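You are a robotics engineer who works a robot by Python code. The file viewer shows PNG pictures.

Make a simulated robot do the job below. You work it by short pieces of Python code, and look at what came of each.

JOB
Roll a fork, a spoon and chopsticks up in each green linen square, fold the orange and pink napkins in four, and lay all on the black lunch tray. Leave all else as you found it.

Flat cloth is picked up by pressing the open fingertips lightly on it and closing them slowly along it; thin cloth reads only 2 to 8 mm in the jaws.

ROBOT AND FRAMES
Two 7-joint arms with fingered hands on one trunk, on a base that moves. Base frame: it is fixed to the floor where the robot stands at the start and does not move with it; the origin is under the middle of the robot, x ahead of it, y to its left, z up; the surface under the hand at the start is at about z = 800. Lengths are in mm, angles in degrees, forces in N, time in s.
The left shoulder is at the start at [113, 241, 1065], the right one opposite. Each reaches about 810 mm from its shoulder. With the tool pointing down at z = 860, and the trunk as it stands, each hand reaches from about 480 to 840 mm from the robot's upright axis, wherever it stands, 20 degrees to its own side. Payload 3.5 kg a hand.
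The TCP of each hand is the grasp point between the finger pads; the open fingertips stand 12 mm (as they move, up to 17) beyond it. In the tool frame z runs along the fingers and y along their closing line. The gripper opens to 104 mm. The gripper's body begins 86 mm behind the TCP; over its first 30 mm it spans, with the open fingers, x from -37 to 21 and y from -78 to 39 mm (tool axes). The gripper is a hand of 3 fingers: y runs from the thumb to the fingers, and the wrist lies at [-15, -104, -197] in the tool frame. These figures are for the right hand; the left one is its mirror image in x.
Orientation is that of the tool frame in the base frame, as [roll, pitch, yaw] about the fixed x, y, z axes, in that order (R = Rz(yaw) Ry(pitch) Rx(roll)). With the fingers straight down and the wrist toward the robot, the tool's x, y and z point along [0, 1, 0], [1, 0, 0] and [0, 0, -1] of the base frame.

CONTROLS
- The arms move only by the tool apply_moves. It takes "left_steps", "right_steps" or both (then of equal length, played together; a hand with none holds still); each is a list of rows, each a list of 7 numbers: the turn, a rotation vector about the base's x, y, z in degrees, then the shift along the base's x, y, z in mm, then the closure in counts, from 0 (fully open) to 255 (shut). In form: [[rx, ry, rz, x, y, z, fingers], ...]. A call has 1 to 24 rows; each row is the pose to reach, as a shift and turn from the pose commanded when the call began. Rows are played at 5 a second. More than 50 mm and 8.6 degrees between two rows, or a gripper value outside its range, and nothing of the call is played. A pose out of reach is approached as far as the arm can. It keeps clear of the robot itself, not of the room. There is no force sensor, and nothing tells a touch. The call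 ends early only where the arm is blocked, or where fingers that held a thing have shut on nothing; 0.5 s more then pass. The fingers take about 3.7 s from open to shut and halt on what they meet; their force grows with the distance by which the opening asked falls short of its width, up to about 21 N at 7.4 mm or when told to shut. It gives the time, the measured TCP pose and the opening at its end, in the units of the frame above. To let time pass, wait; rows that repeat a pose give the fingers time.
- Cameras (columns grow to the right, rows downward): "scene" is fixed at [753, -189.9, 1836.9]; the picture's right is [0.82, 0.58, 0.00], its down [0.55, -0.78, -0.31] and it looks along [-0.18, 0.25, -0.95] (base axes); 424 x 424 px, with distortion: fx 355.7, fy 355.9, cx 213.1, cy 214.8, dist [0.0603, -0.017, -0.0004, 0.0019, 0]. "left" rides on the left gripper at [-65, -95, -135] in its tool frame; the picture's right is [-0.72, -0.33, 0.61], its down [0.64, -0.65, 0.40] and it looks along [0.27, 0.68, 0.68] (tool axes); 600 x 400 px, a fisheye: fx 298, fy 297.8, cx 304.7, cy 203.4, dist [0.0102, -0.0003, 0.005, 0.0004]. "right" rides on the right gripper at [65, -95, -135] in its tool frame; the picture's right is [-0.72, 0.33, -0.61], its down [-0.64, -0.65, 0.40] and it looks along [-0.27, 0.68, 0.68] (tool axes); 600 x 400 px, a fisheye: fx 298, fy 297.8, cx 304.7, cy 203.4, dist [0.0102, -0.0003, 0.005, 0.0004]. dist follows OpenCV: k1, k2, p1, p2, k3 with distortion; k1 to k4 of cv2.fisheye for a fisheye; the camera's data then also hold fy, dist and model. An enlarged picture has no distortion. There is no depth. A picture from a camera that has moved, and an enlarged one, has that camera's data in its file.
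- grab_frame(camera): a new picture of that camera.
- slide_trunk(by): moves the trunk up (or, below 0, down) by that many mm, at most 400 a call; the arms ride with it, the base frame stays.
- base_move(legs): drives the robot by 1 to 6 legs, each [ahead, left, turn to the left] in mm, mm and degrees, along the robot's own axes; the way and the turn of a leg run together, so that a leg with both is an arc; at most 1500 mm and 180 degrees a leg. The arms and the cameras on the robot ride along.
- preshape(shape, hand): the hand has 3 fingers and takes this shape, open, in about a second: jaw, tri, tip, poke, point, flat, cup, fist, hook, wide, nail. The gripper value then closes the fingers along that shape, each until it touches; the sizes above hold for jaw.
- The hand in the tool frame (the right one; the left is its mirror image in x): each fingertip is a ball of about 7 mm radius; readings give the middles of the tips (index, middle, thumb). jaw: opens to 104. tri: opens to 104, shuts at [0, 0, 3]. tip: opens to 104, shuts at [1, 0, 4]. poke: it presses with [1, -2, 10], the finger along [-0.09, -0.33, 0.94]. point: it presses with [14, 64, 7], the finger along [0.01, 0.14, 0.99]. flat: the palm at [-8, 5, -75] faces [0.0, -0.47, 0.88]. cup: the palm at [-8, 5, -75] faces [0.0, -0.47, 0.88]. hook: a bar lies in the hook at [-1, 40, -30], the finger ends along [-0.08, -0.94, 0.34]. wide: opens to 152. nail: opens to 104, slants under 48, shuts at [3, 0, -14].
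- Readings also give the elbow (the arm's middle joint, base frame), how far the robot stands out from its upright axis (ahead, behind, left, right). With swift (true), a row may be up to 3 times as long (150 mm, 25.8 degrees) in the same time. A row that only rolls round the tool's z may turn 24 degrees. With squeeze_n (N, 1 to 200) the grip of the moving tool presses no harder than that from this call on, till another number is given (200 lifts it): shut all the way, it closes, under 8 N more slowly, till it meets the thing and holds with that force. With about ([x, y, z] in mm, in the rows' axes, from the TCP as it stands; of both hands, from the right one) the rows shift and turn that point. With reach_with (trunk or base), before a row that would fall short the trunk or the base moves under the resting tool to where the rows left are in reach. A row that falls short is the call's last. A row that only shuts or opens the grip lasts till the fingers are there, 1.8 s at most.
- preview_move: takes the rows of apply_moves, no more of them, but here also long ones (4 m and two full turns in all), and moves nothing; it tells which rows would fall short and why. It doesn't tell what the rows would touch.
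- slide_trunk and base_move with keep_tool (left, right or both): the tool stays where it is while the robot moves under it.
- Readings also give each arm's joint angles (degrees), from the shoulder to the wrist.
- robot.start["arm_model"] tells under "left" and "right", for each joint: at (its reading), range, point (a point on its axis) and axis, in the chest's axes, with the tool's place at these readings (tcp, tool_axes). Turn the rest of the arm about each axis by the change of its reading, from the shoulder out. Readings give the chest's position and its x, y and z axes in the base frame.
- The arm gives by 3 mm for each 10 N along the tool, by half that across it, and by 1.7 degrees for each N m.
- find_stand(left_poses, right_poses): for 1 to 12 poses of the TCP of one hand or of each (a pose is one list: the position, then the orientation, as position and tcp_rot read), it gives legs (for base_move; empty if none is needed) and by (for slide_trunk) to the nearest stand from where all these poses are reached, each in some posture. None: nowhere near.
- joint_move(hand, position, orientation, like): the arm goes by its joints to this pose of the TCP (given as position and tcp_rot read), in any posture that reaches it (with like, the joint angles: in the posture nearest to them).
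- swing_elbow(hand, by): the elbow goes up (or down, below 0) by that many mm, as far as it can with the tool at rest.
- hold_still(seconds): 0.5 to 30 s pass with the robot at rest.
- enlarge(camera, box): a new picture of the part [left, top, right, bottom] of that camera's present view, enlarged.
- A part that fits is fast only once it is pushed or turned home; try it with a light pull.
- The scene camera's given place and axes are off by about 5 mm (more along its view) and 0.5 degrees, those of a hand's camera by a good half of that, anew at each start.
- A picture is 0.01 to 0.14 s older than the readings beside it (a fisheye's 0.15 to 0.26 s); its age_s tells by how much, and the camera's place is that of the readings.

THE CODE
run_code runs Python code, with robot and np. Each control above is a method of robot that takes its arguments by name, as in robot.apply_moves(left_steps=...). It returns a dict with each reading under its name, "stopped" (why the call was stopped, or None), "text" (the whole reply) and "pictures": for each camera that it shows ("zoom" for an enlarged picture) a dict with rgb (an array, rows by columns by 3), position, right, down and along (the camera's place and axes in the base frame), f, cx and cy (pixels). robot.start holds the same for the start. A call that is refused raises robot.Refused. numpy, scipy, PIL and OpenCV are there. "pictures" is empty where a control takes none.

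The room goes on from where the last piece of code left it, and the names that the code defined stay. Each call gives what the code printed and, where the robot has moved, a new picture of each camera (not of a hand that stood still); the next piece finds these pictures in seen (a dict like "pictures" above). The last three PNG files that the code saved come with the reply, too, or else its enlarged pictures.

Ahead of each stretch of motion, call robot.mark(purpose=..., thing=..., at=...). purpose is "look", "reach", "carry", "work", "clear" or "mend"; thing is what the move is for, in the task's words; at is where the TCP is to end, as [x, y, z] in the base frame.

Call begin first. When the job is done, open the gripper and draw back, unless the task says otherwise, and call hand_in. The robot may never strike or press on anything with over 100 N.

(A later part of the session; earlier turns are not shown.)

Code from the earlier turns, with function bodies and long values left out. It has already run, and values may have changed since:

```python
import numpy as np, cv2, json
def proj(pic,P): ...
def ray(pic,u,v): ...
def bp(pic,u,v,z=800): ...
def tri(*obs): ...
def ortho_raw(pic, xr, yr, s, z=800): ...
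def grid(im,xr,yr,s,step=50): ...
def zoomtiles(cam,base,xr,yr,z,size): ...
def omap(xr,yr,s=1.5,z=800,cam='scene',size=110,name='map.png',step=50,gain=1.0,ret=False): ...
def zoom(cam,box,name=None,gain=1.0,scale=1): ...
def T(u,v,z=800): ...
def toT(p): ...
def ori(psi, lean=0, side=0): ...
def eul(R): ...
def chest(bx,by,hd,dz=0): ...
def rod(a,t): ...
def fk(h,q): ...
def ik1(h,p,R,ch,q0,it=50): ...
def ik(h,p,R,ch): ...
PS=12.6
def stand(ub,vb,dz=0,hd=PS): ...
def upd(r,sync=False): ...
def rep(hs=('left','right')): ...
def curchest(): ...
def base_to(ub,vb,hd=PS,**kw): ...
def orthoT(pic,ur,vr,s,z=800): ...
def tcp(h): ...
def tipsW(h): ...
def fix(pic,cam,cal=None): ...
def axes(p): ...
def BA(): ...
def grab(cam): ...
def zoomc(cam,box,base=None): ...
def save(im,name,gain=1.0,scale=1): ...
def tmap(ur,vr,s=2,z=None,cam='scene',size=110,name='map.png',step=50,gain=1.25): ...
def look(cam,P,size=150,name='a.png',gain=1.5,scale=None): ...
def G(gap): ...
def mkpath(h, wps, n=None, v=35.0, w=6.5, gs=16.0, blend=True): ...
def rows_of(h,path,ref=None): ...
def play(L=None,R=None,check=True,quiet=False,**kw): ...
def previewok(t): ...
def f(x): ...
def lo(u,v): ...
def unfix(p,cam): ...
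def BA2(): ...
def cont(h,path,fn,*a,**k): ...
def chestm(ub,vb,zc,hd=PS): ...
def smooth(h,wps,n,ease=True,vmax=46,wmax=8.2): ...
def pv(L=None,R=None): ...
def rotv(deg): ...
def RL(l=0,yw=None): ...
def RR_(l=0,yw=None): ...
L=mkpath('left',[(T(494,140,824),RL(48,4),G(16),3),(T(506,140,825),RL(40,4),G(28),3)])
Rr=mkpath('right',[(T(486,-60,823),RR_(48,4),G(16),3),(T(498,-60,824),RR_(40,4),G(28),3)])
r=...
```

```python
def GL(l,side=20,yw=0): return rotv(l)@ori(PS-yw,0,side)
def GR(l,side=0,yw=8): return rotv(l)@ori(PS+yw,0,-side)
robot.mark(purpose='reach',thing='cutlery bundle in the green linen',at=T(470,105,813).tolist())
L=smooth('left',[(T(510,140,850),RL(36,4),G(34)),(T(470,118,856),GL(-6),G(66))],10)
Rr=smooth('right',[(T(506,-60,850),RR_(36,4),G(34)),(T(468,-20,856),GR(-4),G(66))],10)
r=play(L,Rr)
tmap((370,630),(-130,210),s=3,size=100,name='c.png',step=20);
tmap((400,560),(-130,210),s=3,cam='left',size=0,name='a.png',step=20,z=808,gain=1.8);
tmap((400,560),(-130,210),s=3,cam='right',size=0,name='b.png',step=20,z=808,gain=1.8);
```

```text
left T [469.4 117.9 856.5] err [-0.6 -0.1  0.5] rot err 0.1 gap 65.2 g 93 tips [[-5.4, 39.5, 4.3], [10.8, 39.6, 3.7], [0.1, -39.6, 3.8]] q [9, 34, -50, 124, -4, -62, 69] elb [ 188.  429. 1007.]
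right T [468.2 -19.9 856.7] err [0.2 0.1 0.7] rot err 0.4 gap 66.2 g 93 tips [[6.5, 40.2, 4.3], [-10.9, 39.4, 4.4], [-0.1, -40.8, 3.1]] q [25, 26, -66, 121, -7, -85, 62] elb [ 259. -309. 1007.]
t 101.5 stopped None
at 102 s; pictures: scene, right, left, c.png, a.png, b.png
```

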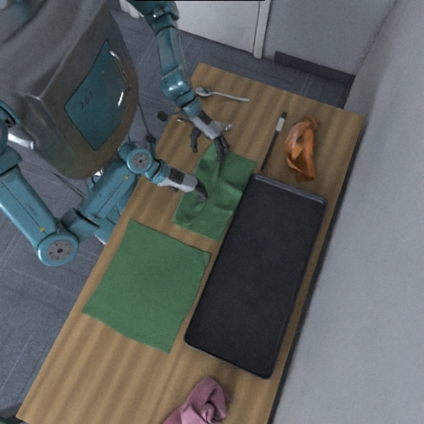

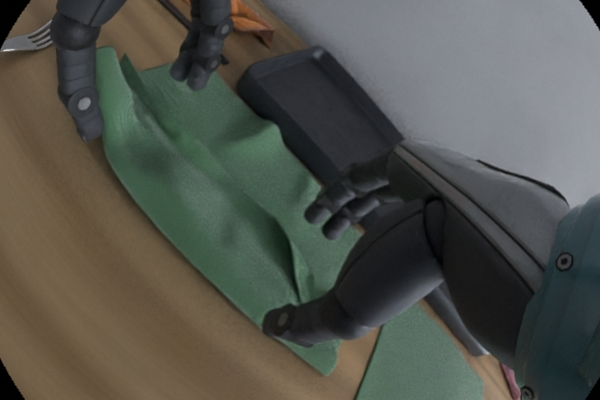

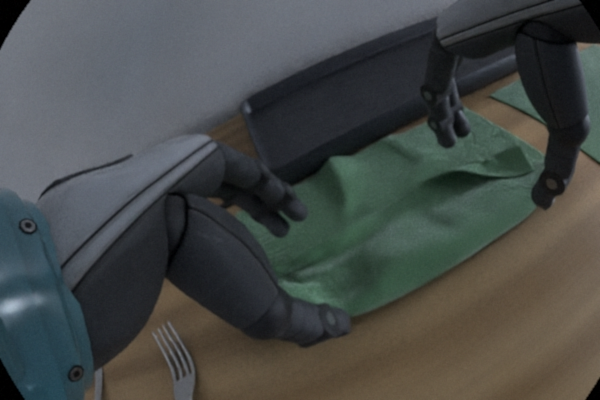

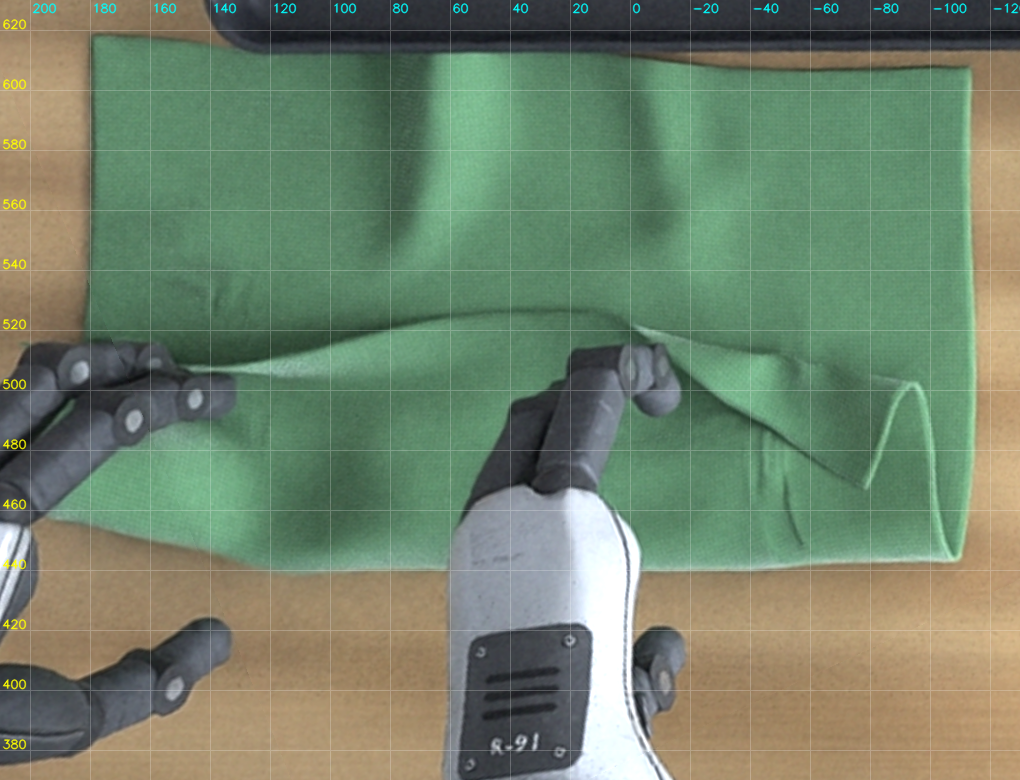

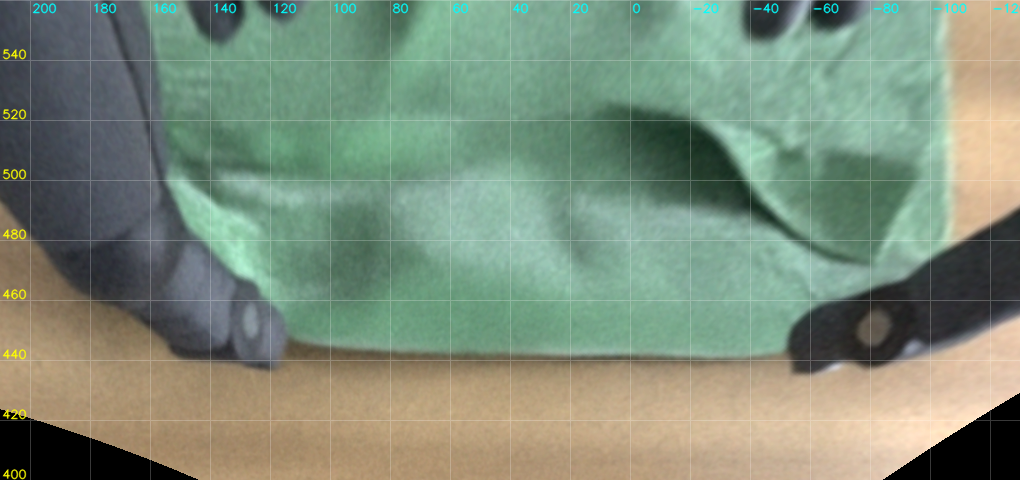

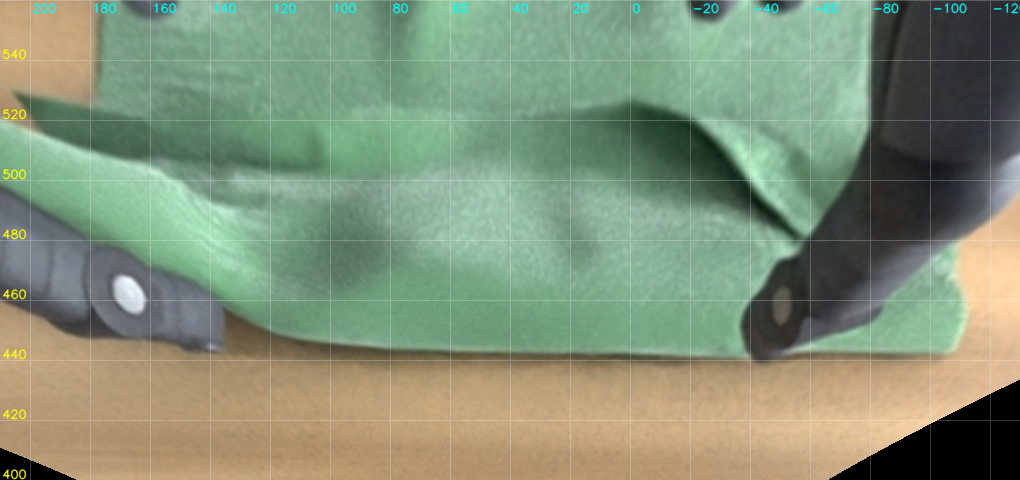

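```python
L=mkpath('left',[(T(471,106,832),GL(-5.5),G(68),2),(T(471,106,813.5),GL(-5),G(68),3)])
Rr=mkpath('right',[(T(467,0,832),GR(-4,0,12),G(62),2),(T(467,0,812),GR(-3.5,0,12),G(62),3)])
r=play(L,Rr)
robot.mark(purpose='work',thing='cutlery bundle in the green linen',at=T(471,106,813).tolist())
L=mkpath('left',[(T(471,106,812.5),GL(-7),G(36),7),(None,None,255,5)])
Rr=mkpath('right',[(T(466,0,811),GR(-5,0,12),G(30),7),(None,None,255,5)])
if r: r=play(L,Rr,squeeze_n=12)
zl=look('left',tcp('left')[0]+T(0,-40,0),330,'a.png',1.8); zr=look('right',tcp('right')[0]+T(0,30,0),330,'b.png',1.8)
tmap((370,630),(-130,210),s=3,size=100,name='c.png',step=20);
```

```text
left T [470.6 106.1 816.3] err [-0.4  0.1  2.8] rot err 0.6 gap 68.8 g 88 tips [[-6.5, 40.8, 4.9], [10.8, 40.8, 3.8], [0.3, -42.3, 2.9]] q [9, 30, -52, 116, -6, -56, 70] elb [189. 414. 999.]
right T [466.8  -0.  814.2] err [-0.2 -0.   2.2] rot err 0.2 gap 63.0 g 103 tips [[5.4, 38.2, 3.9], [-11.5, 38.6, 3.5], [0.3, -38.9, 2.5]] q [24, 24, -69, 112, -9, -76, 62] elb [ 255. -297. 1001.]
t 103.1 stopped None
left T [470.  106.3 814.3] err [-1.   0.3  1.8] rot err 0.3 gap 20.9 g 255 tips [[-5.6, 15.1, 3.2], [10.7, 20.4, 4.5], [-1.6, -14.4, 2.1]] q [7, 30, -52, 115, -11, -54, 71] elb [179. 413. 997.]
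right T [4.658e+02 1.000e-01 8.135e+02] err [-0.2  0.1  2.5] rot err 0.4 gap 19.4 g 255 tips [[6.4, 16.6, 3.3], [-10.6, 13.7, 3.2], [1.5, -15.2, 2.4]] q [24, 24, -70, 112, -11, -76, 63] elb [ 251. -298. 1000.]
t 106.3 stopped None
at 106 s; pictures: scene, right, left, a.png, b.png, c.png
```

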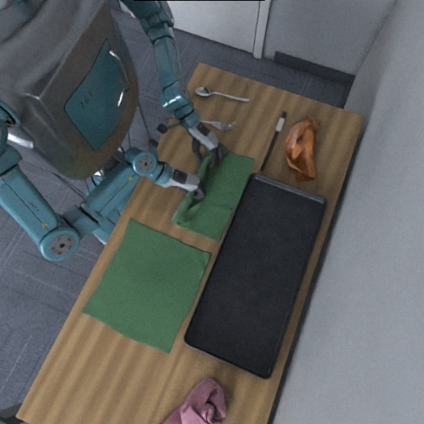

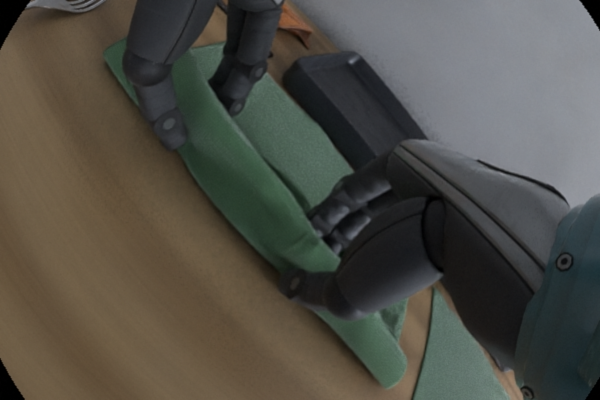

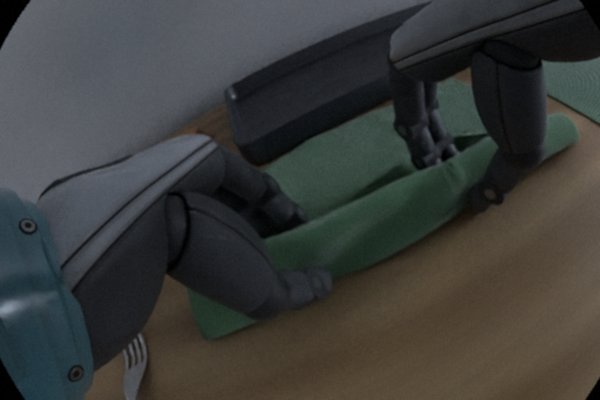

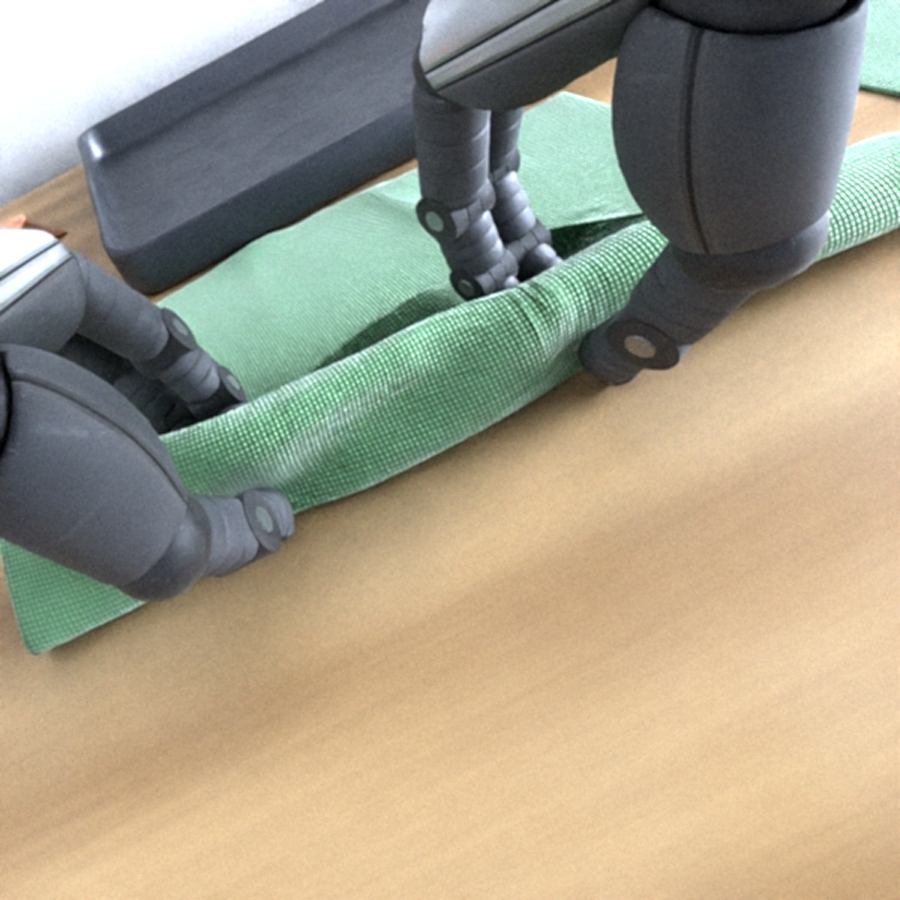

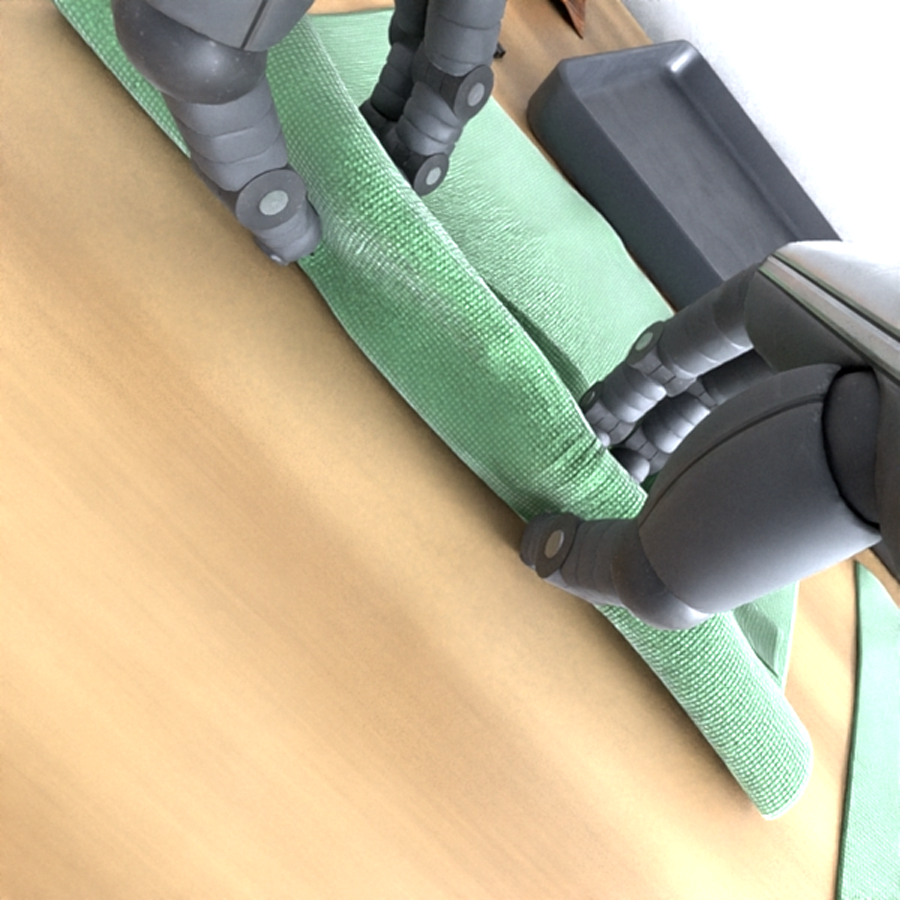

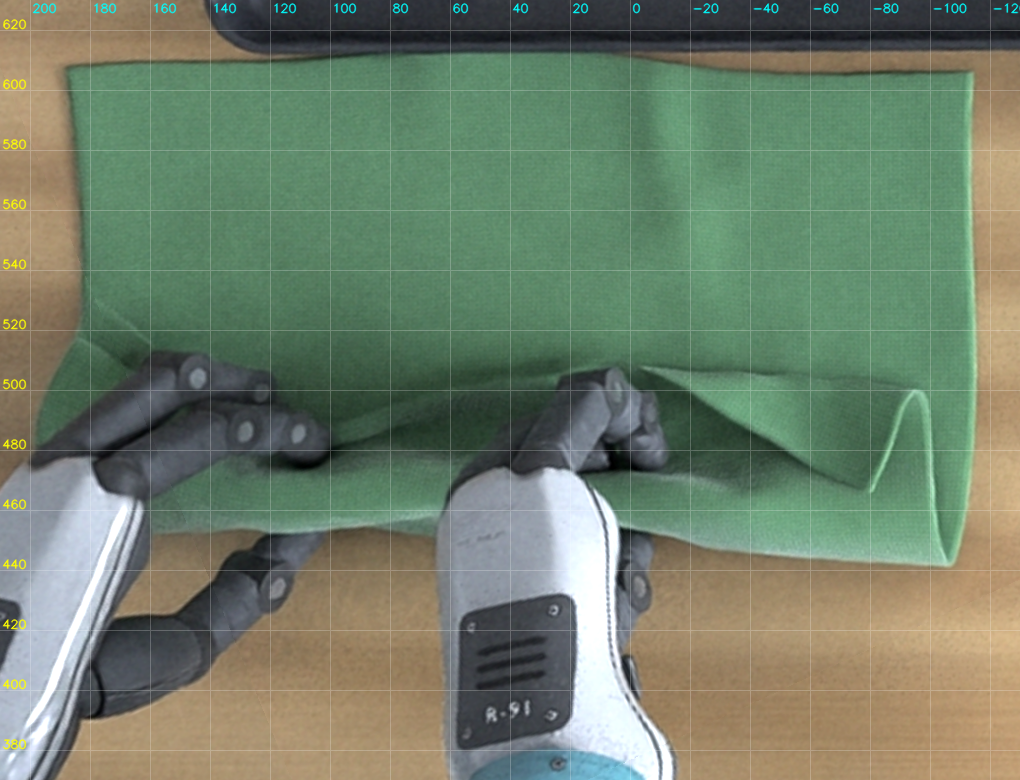

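```python
robot.mark(purpose='work',thing='cutlery bundle in the green linen',at=T(455,106,831).tolist())
ls=[5,15,25,35,45,54]; zs_=[817.5,821,824.5,827.5,830,831.5]; us=[468,465,462,459,457,456]
L=smooth('left',[(T(u,106,z+1.5),GL(l),None) for l,z,u in zip(ls,zs_,us)],12)
Rr=smooth('right',[(T(u-4,0,z-0.5),GR(l,0,12),None) for l,z,u in zip(ls,zs_,us)],12)
r=play(L,Rr)
zl=look('left',tcp('left')[0]+T(0,-40,0),330,'a.png',1.8); zr=look('right',tcp('right')[0]+T(0,30,0),330,'b.png',1.8)
tmap((370,630),(-130,210),s=3,size=100,name='c.png',step=20);
```

```text
left T [455.3 106.1 834.1] err [-0.7  0.1  1.1] rot err 0.3 gap 16.2 g 255 tips [[-5.9, 13.2, 2.5], [10.3, 15.7, 3.2], [0.6, -10.1, 1.9]] q [35, 18, -45, 84, 55, -95, 56] elb [ 315.  355. 1025.]
right T [451.9   0.  832.8] err [-0.1  0.   1.8] rot err 0.1 gap 7.6 g 255 tips [[6.4, 7.6, 3.0], [-11.1, 9.1, 3.4], [0.4, -6.2, 0.9]] q [45, 10, -57, 74, 56, -97, 41] elb [ 354. -232. 1047.]
t 109.3 stopped None
at 110 s; pictures: scene, right, left, a.png, b.png, c.png
```

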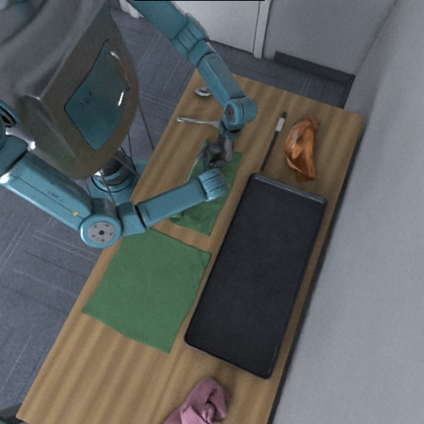

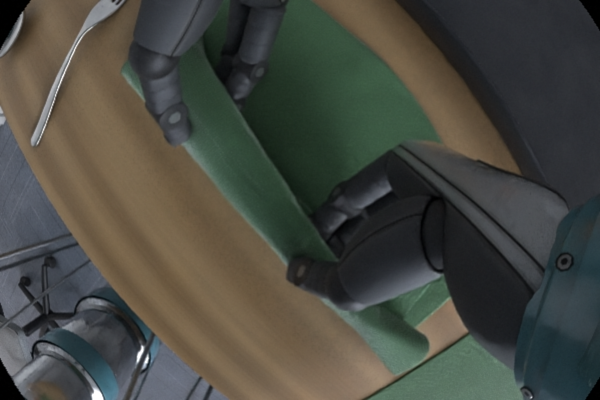

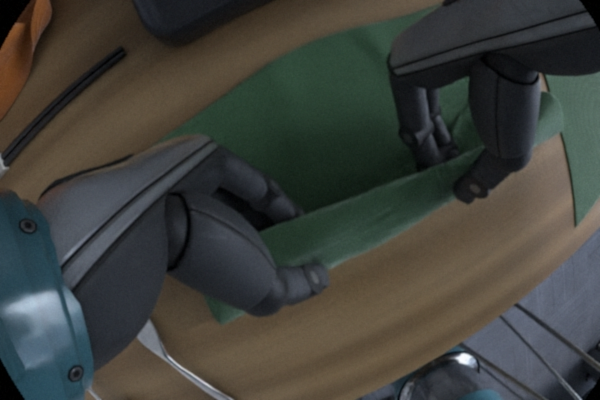

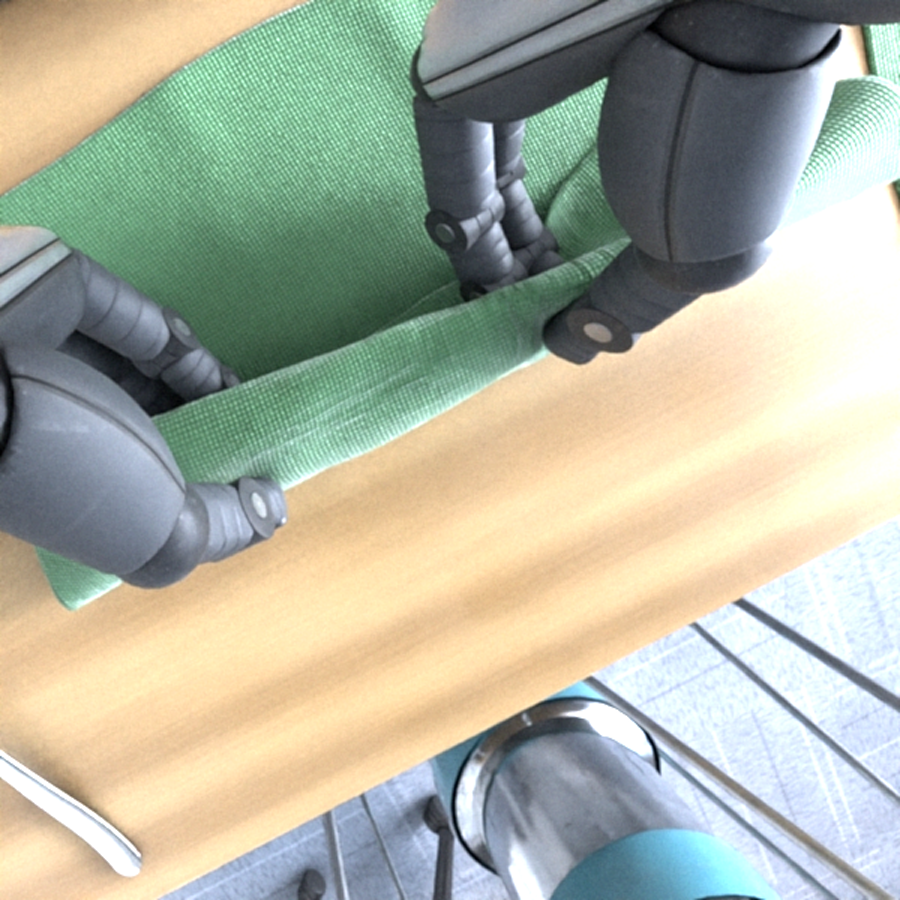

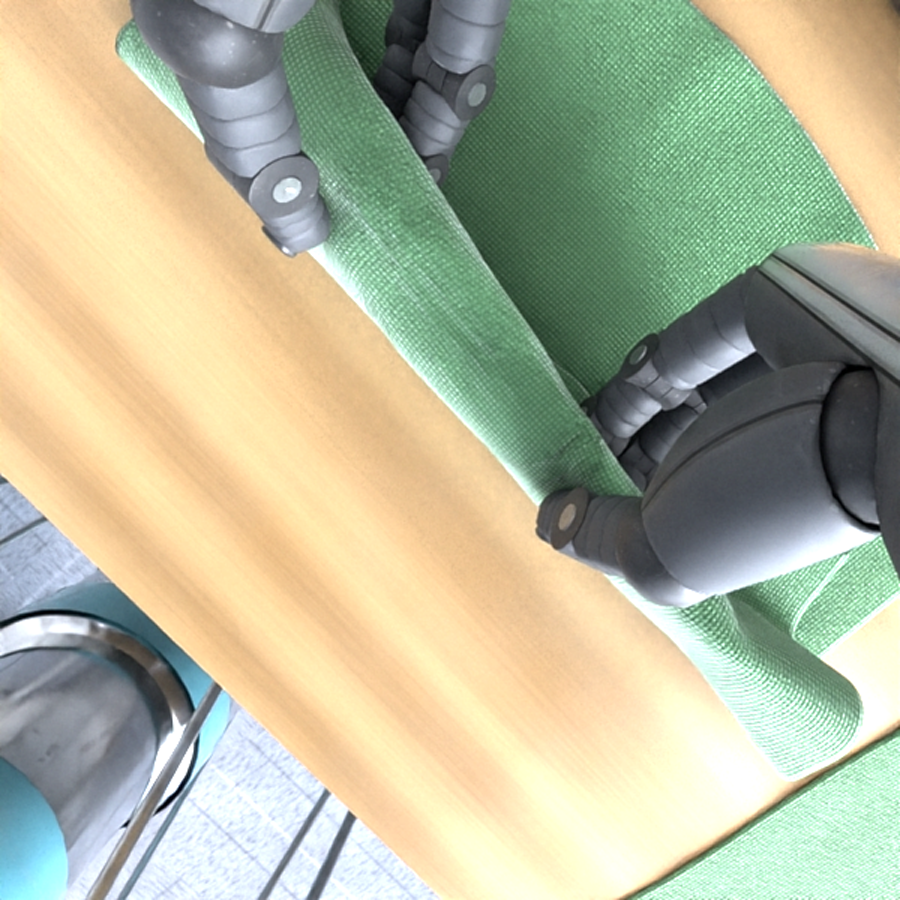

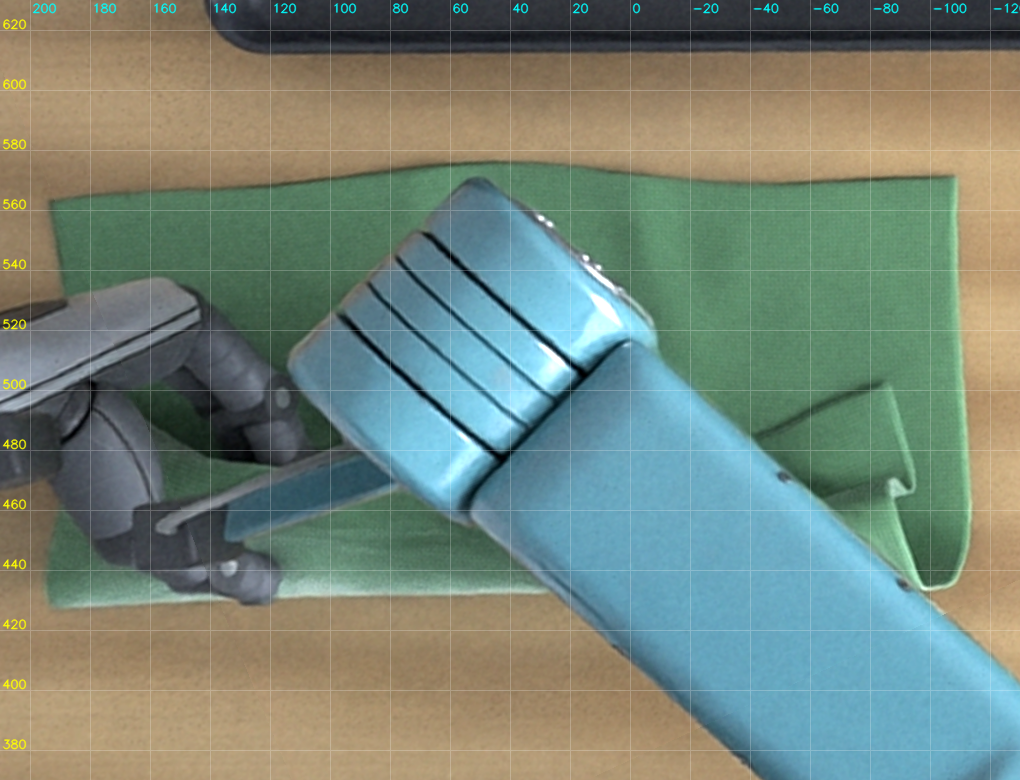

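```python
seq=[(46,22,462,830.5),(36,37,476,831),(27,51,489,831),(18,64,500,829)]
L=mkpath('left',[(T(u,106,z+2.5),GL(l),G(g),3) for l,g,u,z in seq])
Rr=mkpath('right',[(T(u-4,0,z-0.5),GR(l,0,12),G(g-4),3) for l,g,u,z in seq])
r=play(L,Rr)
zl=look('left',T(470,60,815),330,'a.png',1.8); zr=look('right',T(470,20,815),330,'b.png',1.8)
tmap((370,630),(-130,210),s=3,size=100,name='c.png',step=20);
```

```text
left T [499.4 106.4 832.3] err [-0.6  0.4  0.8] rot err 0.4 gap 61.6 g 98 tips [[-5.5, 38.9, 4.3], [11.2, 39.0, 4.0], [0.1, -38.7, 2.7]] q [26, 26, -48, 106, 28, -74, 60] elb [ 268.  394. 1014.]
right T [4.962e+02 7.000e-01 8.305e+02] err [0.2 0.7 2. ] rot err 0.2 gap 58.3 g 108 tips [[5.7, 37.2, 4.5], [-11.2, 36.4, 4.5], [0.3, -38.9, 3.4]] q [40, 20, -65, 100, 27, -83, 54] elb [ 327. -280. 1036.]
t 112.6 stopped None
at 113 s; pictures: scene, right, left, a.png, b.png, c.png
```

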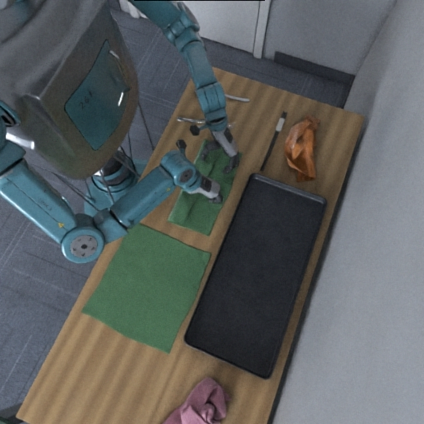

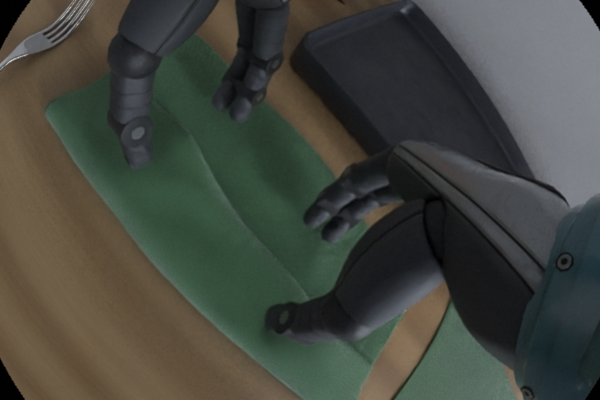

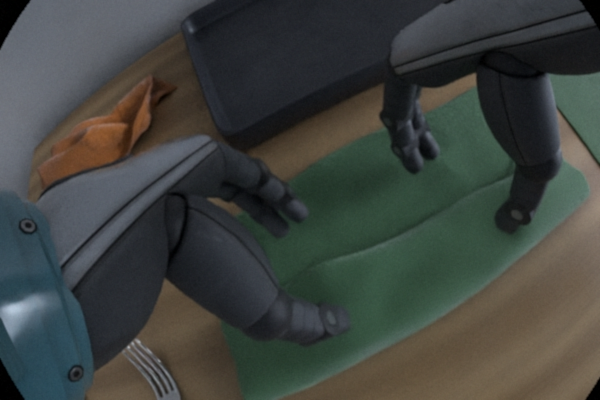

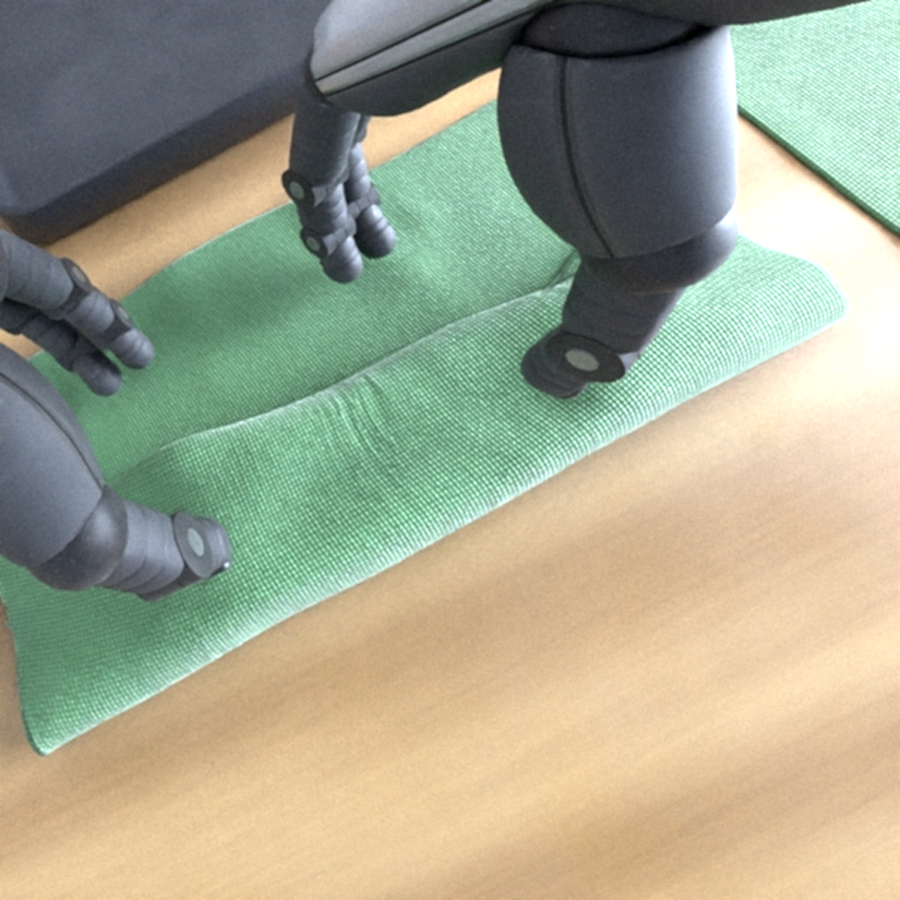

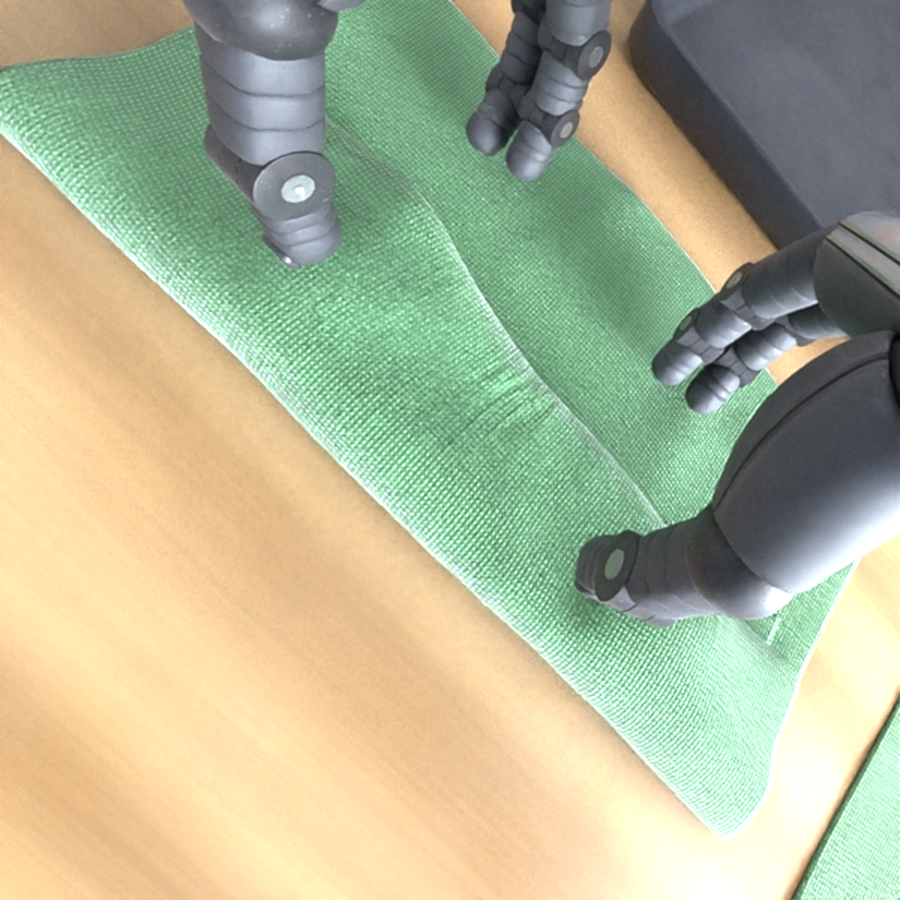

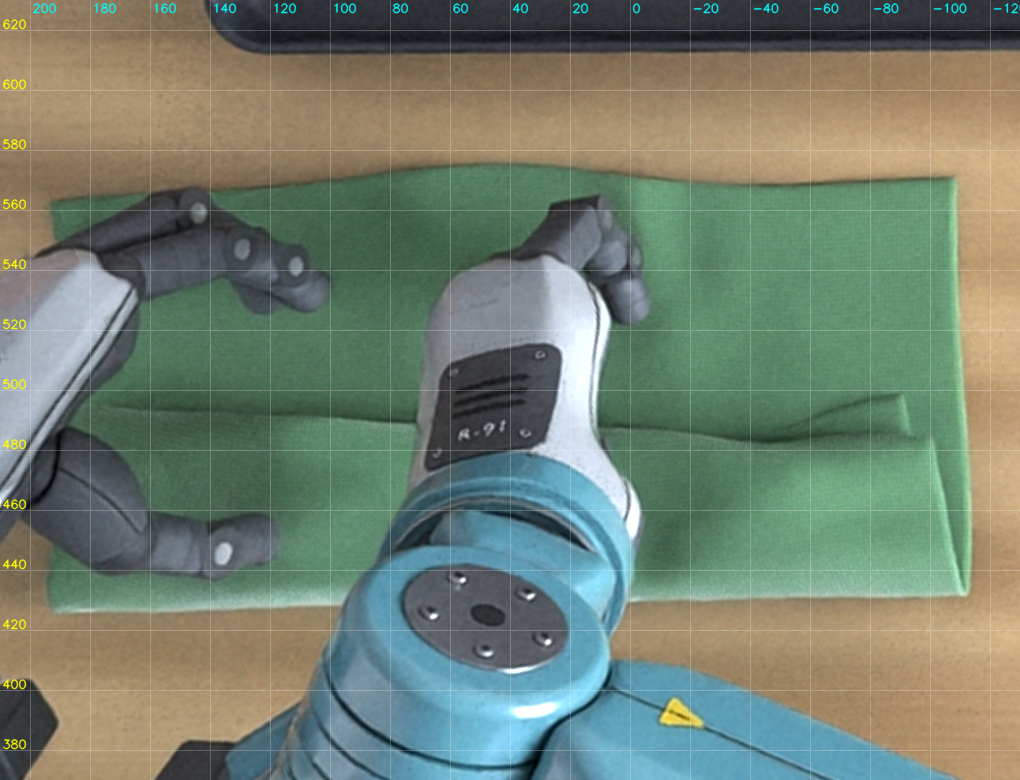

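```python
robot.mark(purpose='reach',thing='cutlery bundle in the green linen',at=T(461,104,816).tolist())
L=smooth('left',[(T(474,105,838),GL(6),G(74)),(T(462,104,830),GL(-4),G(76)),(T(462,104,815.5),GL(-5.5),G(76))],9)
Rr=smooth('right',[(T(471,-1,835),GR(6,0,12),G(68)),(T(460,-2,828),GR(-4,0,12),G(70)),(T(460,-2,813),GR(-4,0,12),G(70))],9)
r=play(L,Rr)
robot.mark(purpose='work',thing='cutlery bundle in the green linen',at=T(465,104,814).tolist())
L=mkpath('left',[(T(466,104,813.5),GL(-9),G(38),8),(T(467,104,813),None,255,5)])
Rr=mkpath('right',[(T(464,-2,811.5),GR(-6,0,12),G(32),8),(T(465,-2,811),None,255,5)])
if r: r=play(L,Rr,squeeze_n=12)
zl=look('left',tcp('left')[0]+T(0,-40,0),330,'a.png',1.8); zr=look('right',tcp('right')[0]+T(0,30,0),330,'b.png',1.8)
tmap((370,630),(-130,210),s=3,size=100,name='c.png',step=20);
```

```text
left T [461.1 104.  816.5] err [-0.9  0.   1. ] rot err 0.5 gap 72.7 g 69 tips [[-6.2, 44.0, 4.1], [10.9, 44.0, 3.9], [0.1, -45.2, 2.9]] q [8, 31, -53, 117, -9, -57, 72] elb [183. 416. 999.]
right T [460.   -1.9 814.1] err [-0.   0.1  1.1] rot err 0.5 gap 68.4 g 83 tips [[6.6, 42.3, 4.5], [-11.2, 42.4, 4.2], [0.4, -43.5, 3.4]] q [29, 26, -76, 113, -8, -78, 68] elb [ 273. -307. 1013.]
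t 114.9 stopped None
left T [465.5 104.2 814.1] err [-1.5  0.2  1.1] rot err 0.6 gap 18.0 g 255 tips [[-6.2, 14.9, 4.2], [11.0, 16.1, 3.3], [-1.3, -13.0, 1.3]] q [6, 31, -53, 116, -14, -53, 73] elb [176. 415. 997.]
right T [464.1  -1.9 813.1] err [-0.9  0.1  2.1] rot err 0.4 gap 18.7 g 255 tips [[5.9, 17.3, 4.0], [-10.5, 14.7, 3.0], [0.2, -11.6, 1.8]] q [29, 26, -76, 112, -10, -77, 69] elb [ 271. -306. 1011.]
t 118.5 stopped None
at 119 s; pictures: scene, right, left, a.png, b.png, c.png
```

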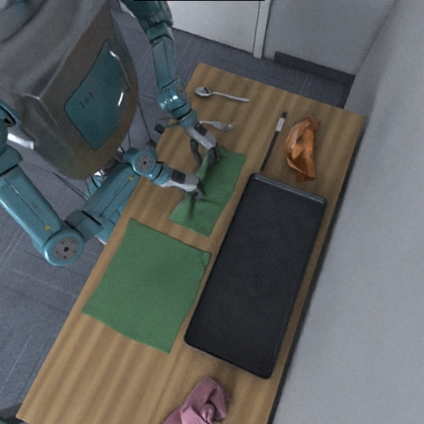

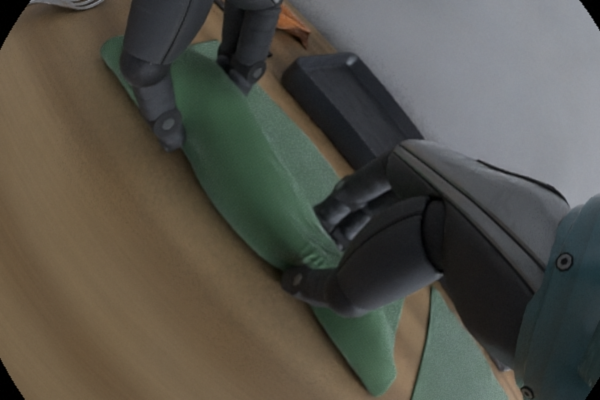

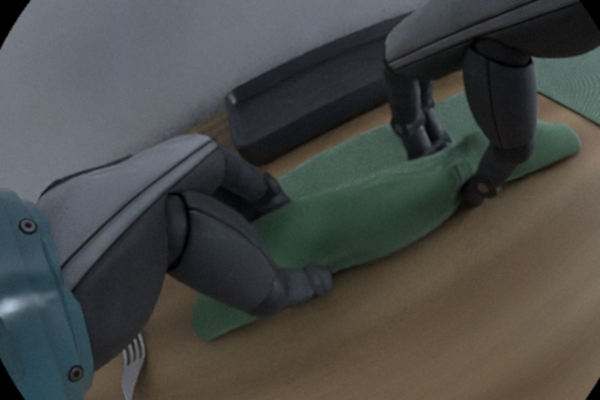

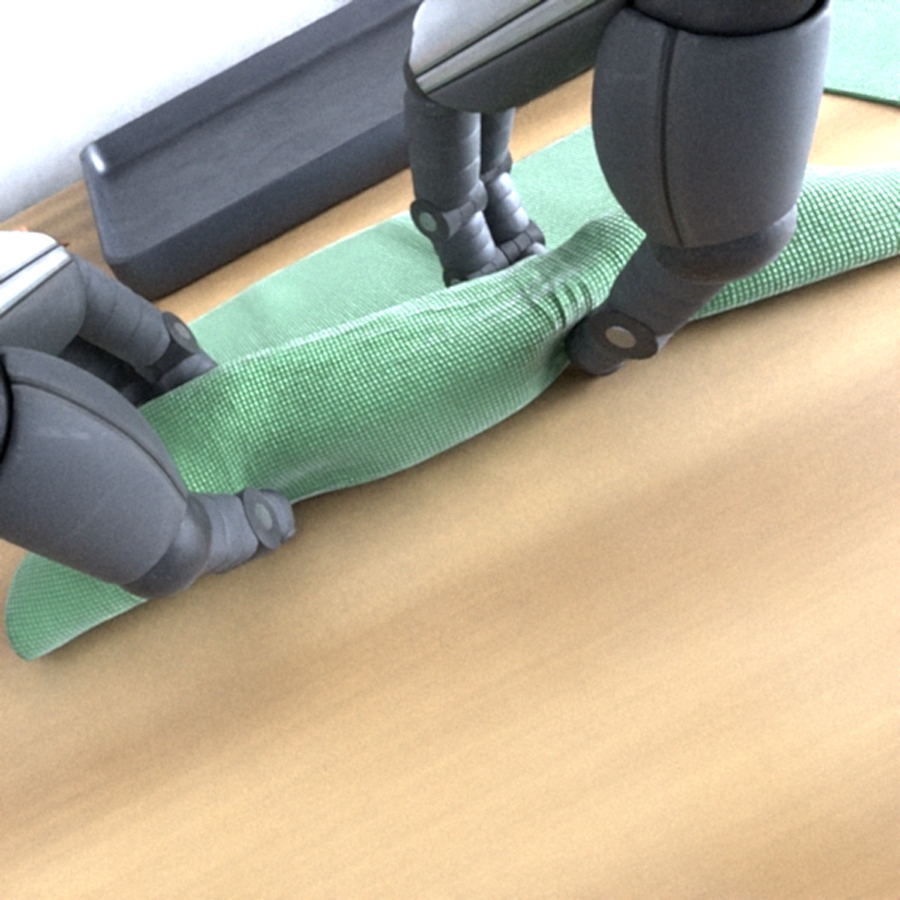

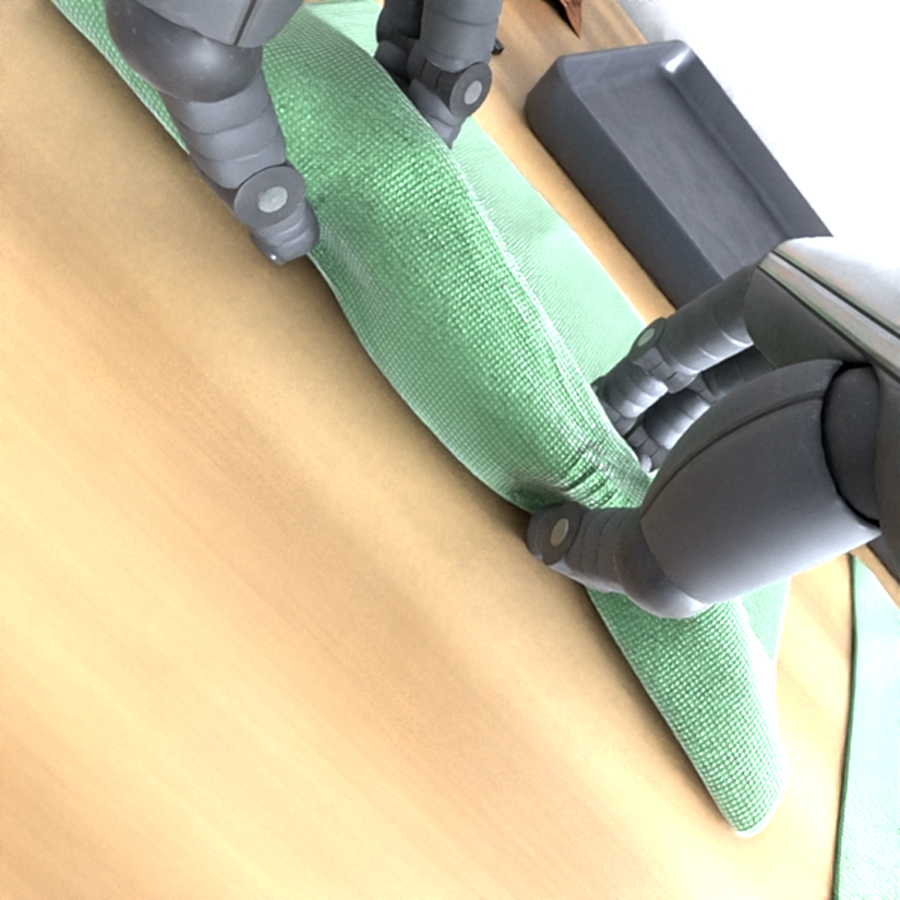

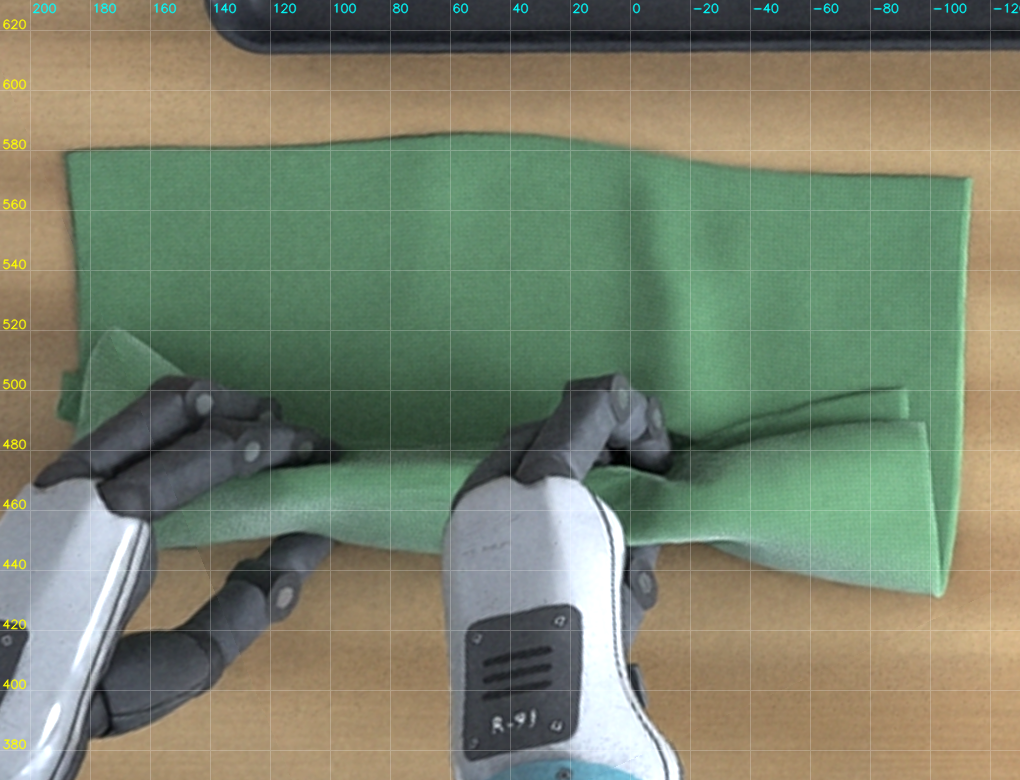

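```python
def tipover(u0L,vL,u0R,vR,du=-12):
    ls=[5,15,25,35,45,54]; zs_=[817.5,821,824.5,827.5,830,831.5]; us=np.array([0.25,0.45,0.65,0.8,0.92,1])*du
    L=smooth('left',[(T(u0L+u,vL,z+1.5),GL(l),None) for l,z,u in zip(ls,zs_,us)],11)
    Rr=smooth('right',[(T(u0R+u,vR,z-0.5),GR(l,0,12),None) for l,z,u in zip(ls,zs_,us)],11)
    return play(L,Rr)
def letdown(uL,vL,uR,vR,g0=22):
    seq=[(46,g0,6,830.5),(36,37,20,831),(27,51,33,831),(18,64,44,829)]
    L=mkpath('left',[(T(uL+u,vL,z+2.5),GL(l),G(g),3) for l,g,u,z in seq])
    Rr=mkpath('right',[(T(uR+u,vR,z-0.5),GR(l,0,12),G(g-4),3) for l,g,u,z in seq])
    return play(L,Rr)
r=tipover(467,104,465,-2,du=-14)
zr=look('right',tcp('right')[0]+T(0,30,0),330,'b.png',1.8)
if r: r=letdown(453,104,451,-2)
zl=look('left',T(470,60,815),330,'a.png',1.8)
tmap((370,630),(-130,210),s=3,size=100,name='c.png',step=20);
```

```text
left T [452.8 104.2 833.6] err [-0.2  0.2  0.6] rot err 0.2 gap 15.1 g 255 tips [[-6.4, 14.5, 3.8], [11.3, 15.0, 4.6], [-0.2, -12.6, 2.5]] q [35, 18, -46, 85, 55, -95, 57] elb [ 314.  356. 1025.]
right T [451.1  -1.8 832.7] err [0.1 0.2 1.7] rot err 0.2 gap 14.8 g 255 tips [[5.8, 13.5, 2.9], [-11.2, 13.0, 3.4], [0.2, -8.6, 1.0]] q [45, 11, -58, 75, 57, -96, 41] elb [ 355. -236. 1049.]
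t 122.0 stopped None
left T [496.5 104.1 832. ] err [-0.5  0.1  0.5] rot err 0.4 gap 60.8 g 98 tips [[-5.9, 39.2, 4.3], [11.7, 38.6, 3.8], [1.0, -38.9, 2.0]] q [27, 27, -50, 106, 28, -74, 62] elb [ 271.  395. 1015.]
right T [495.1  -1.5 830.1] err [0.1 0.5 1.6] rot err 0.2 gap 58.0 g 108 tips [[6.0, 37.4, 4.2], [-10.6, 37.2, 2.8], [-1.0, -37.4, 3.2]] q [40, 21, -66, 101, 27, -82, 55] elb [ 329. -284. 1038.]
t 125.0 stopped None
at 125 s; pictures: scene, right, left, b.png, a.png, c.png
```

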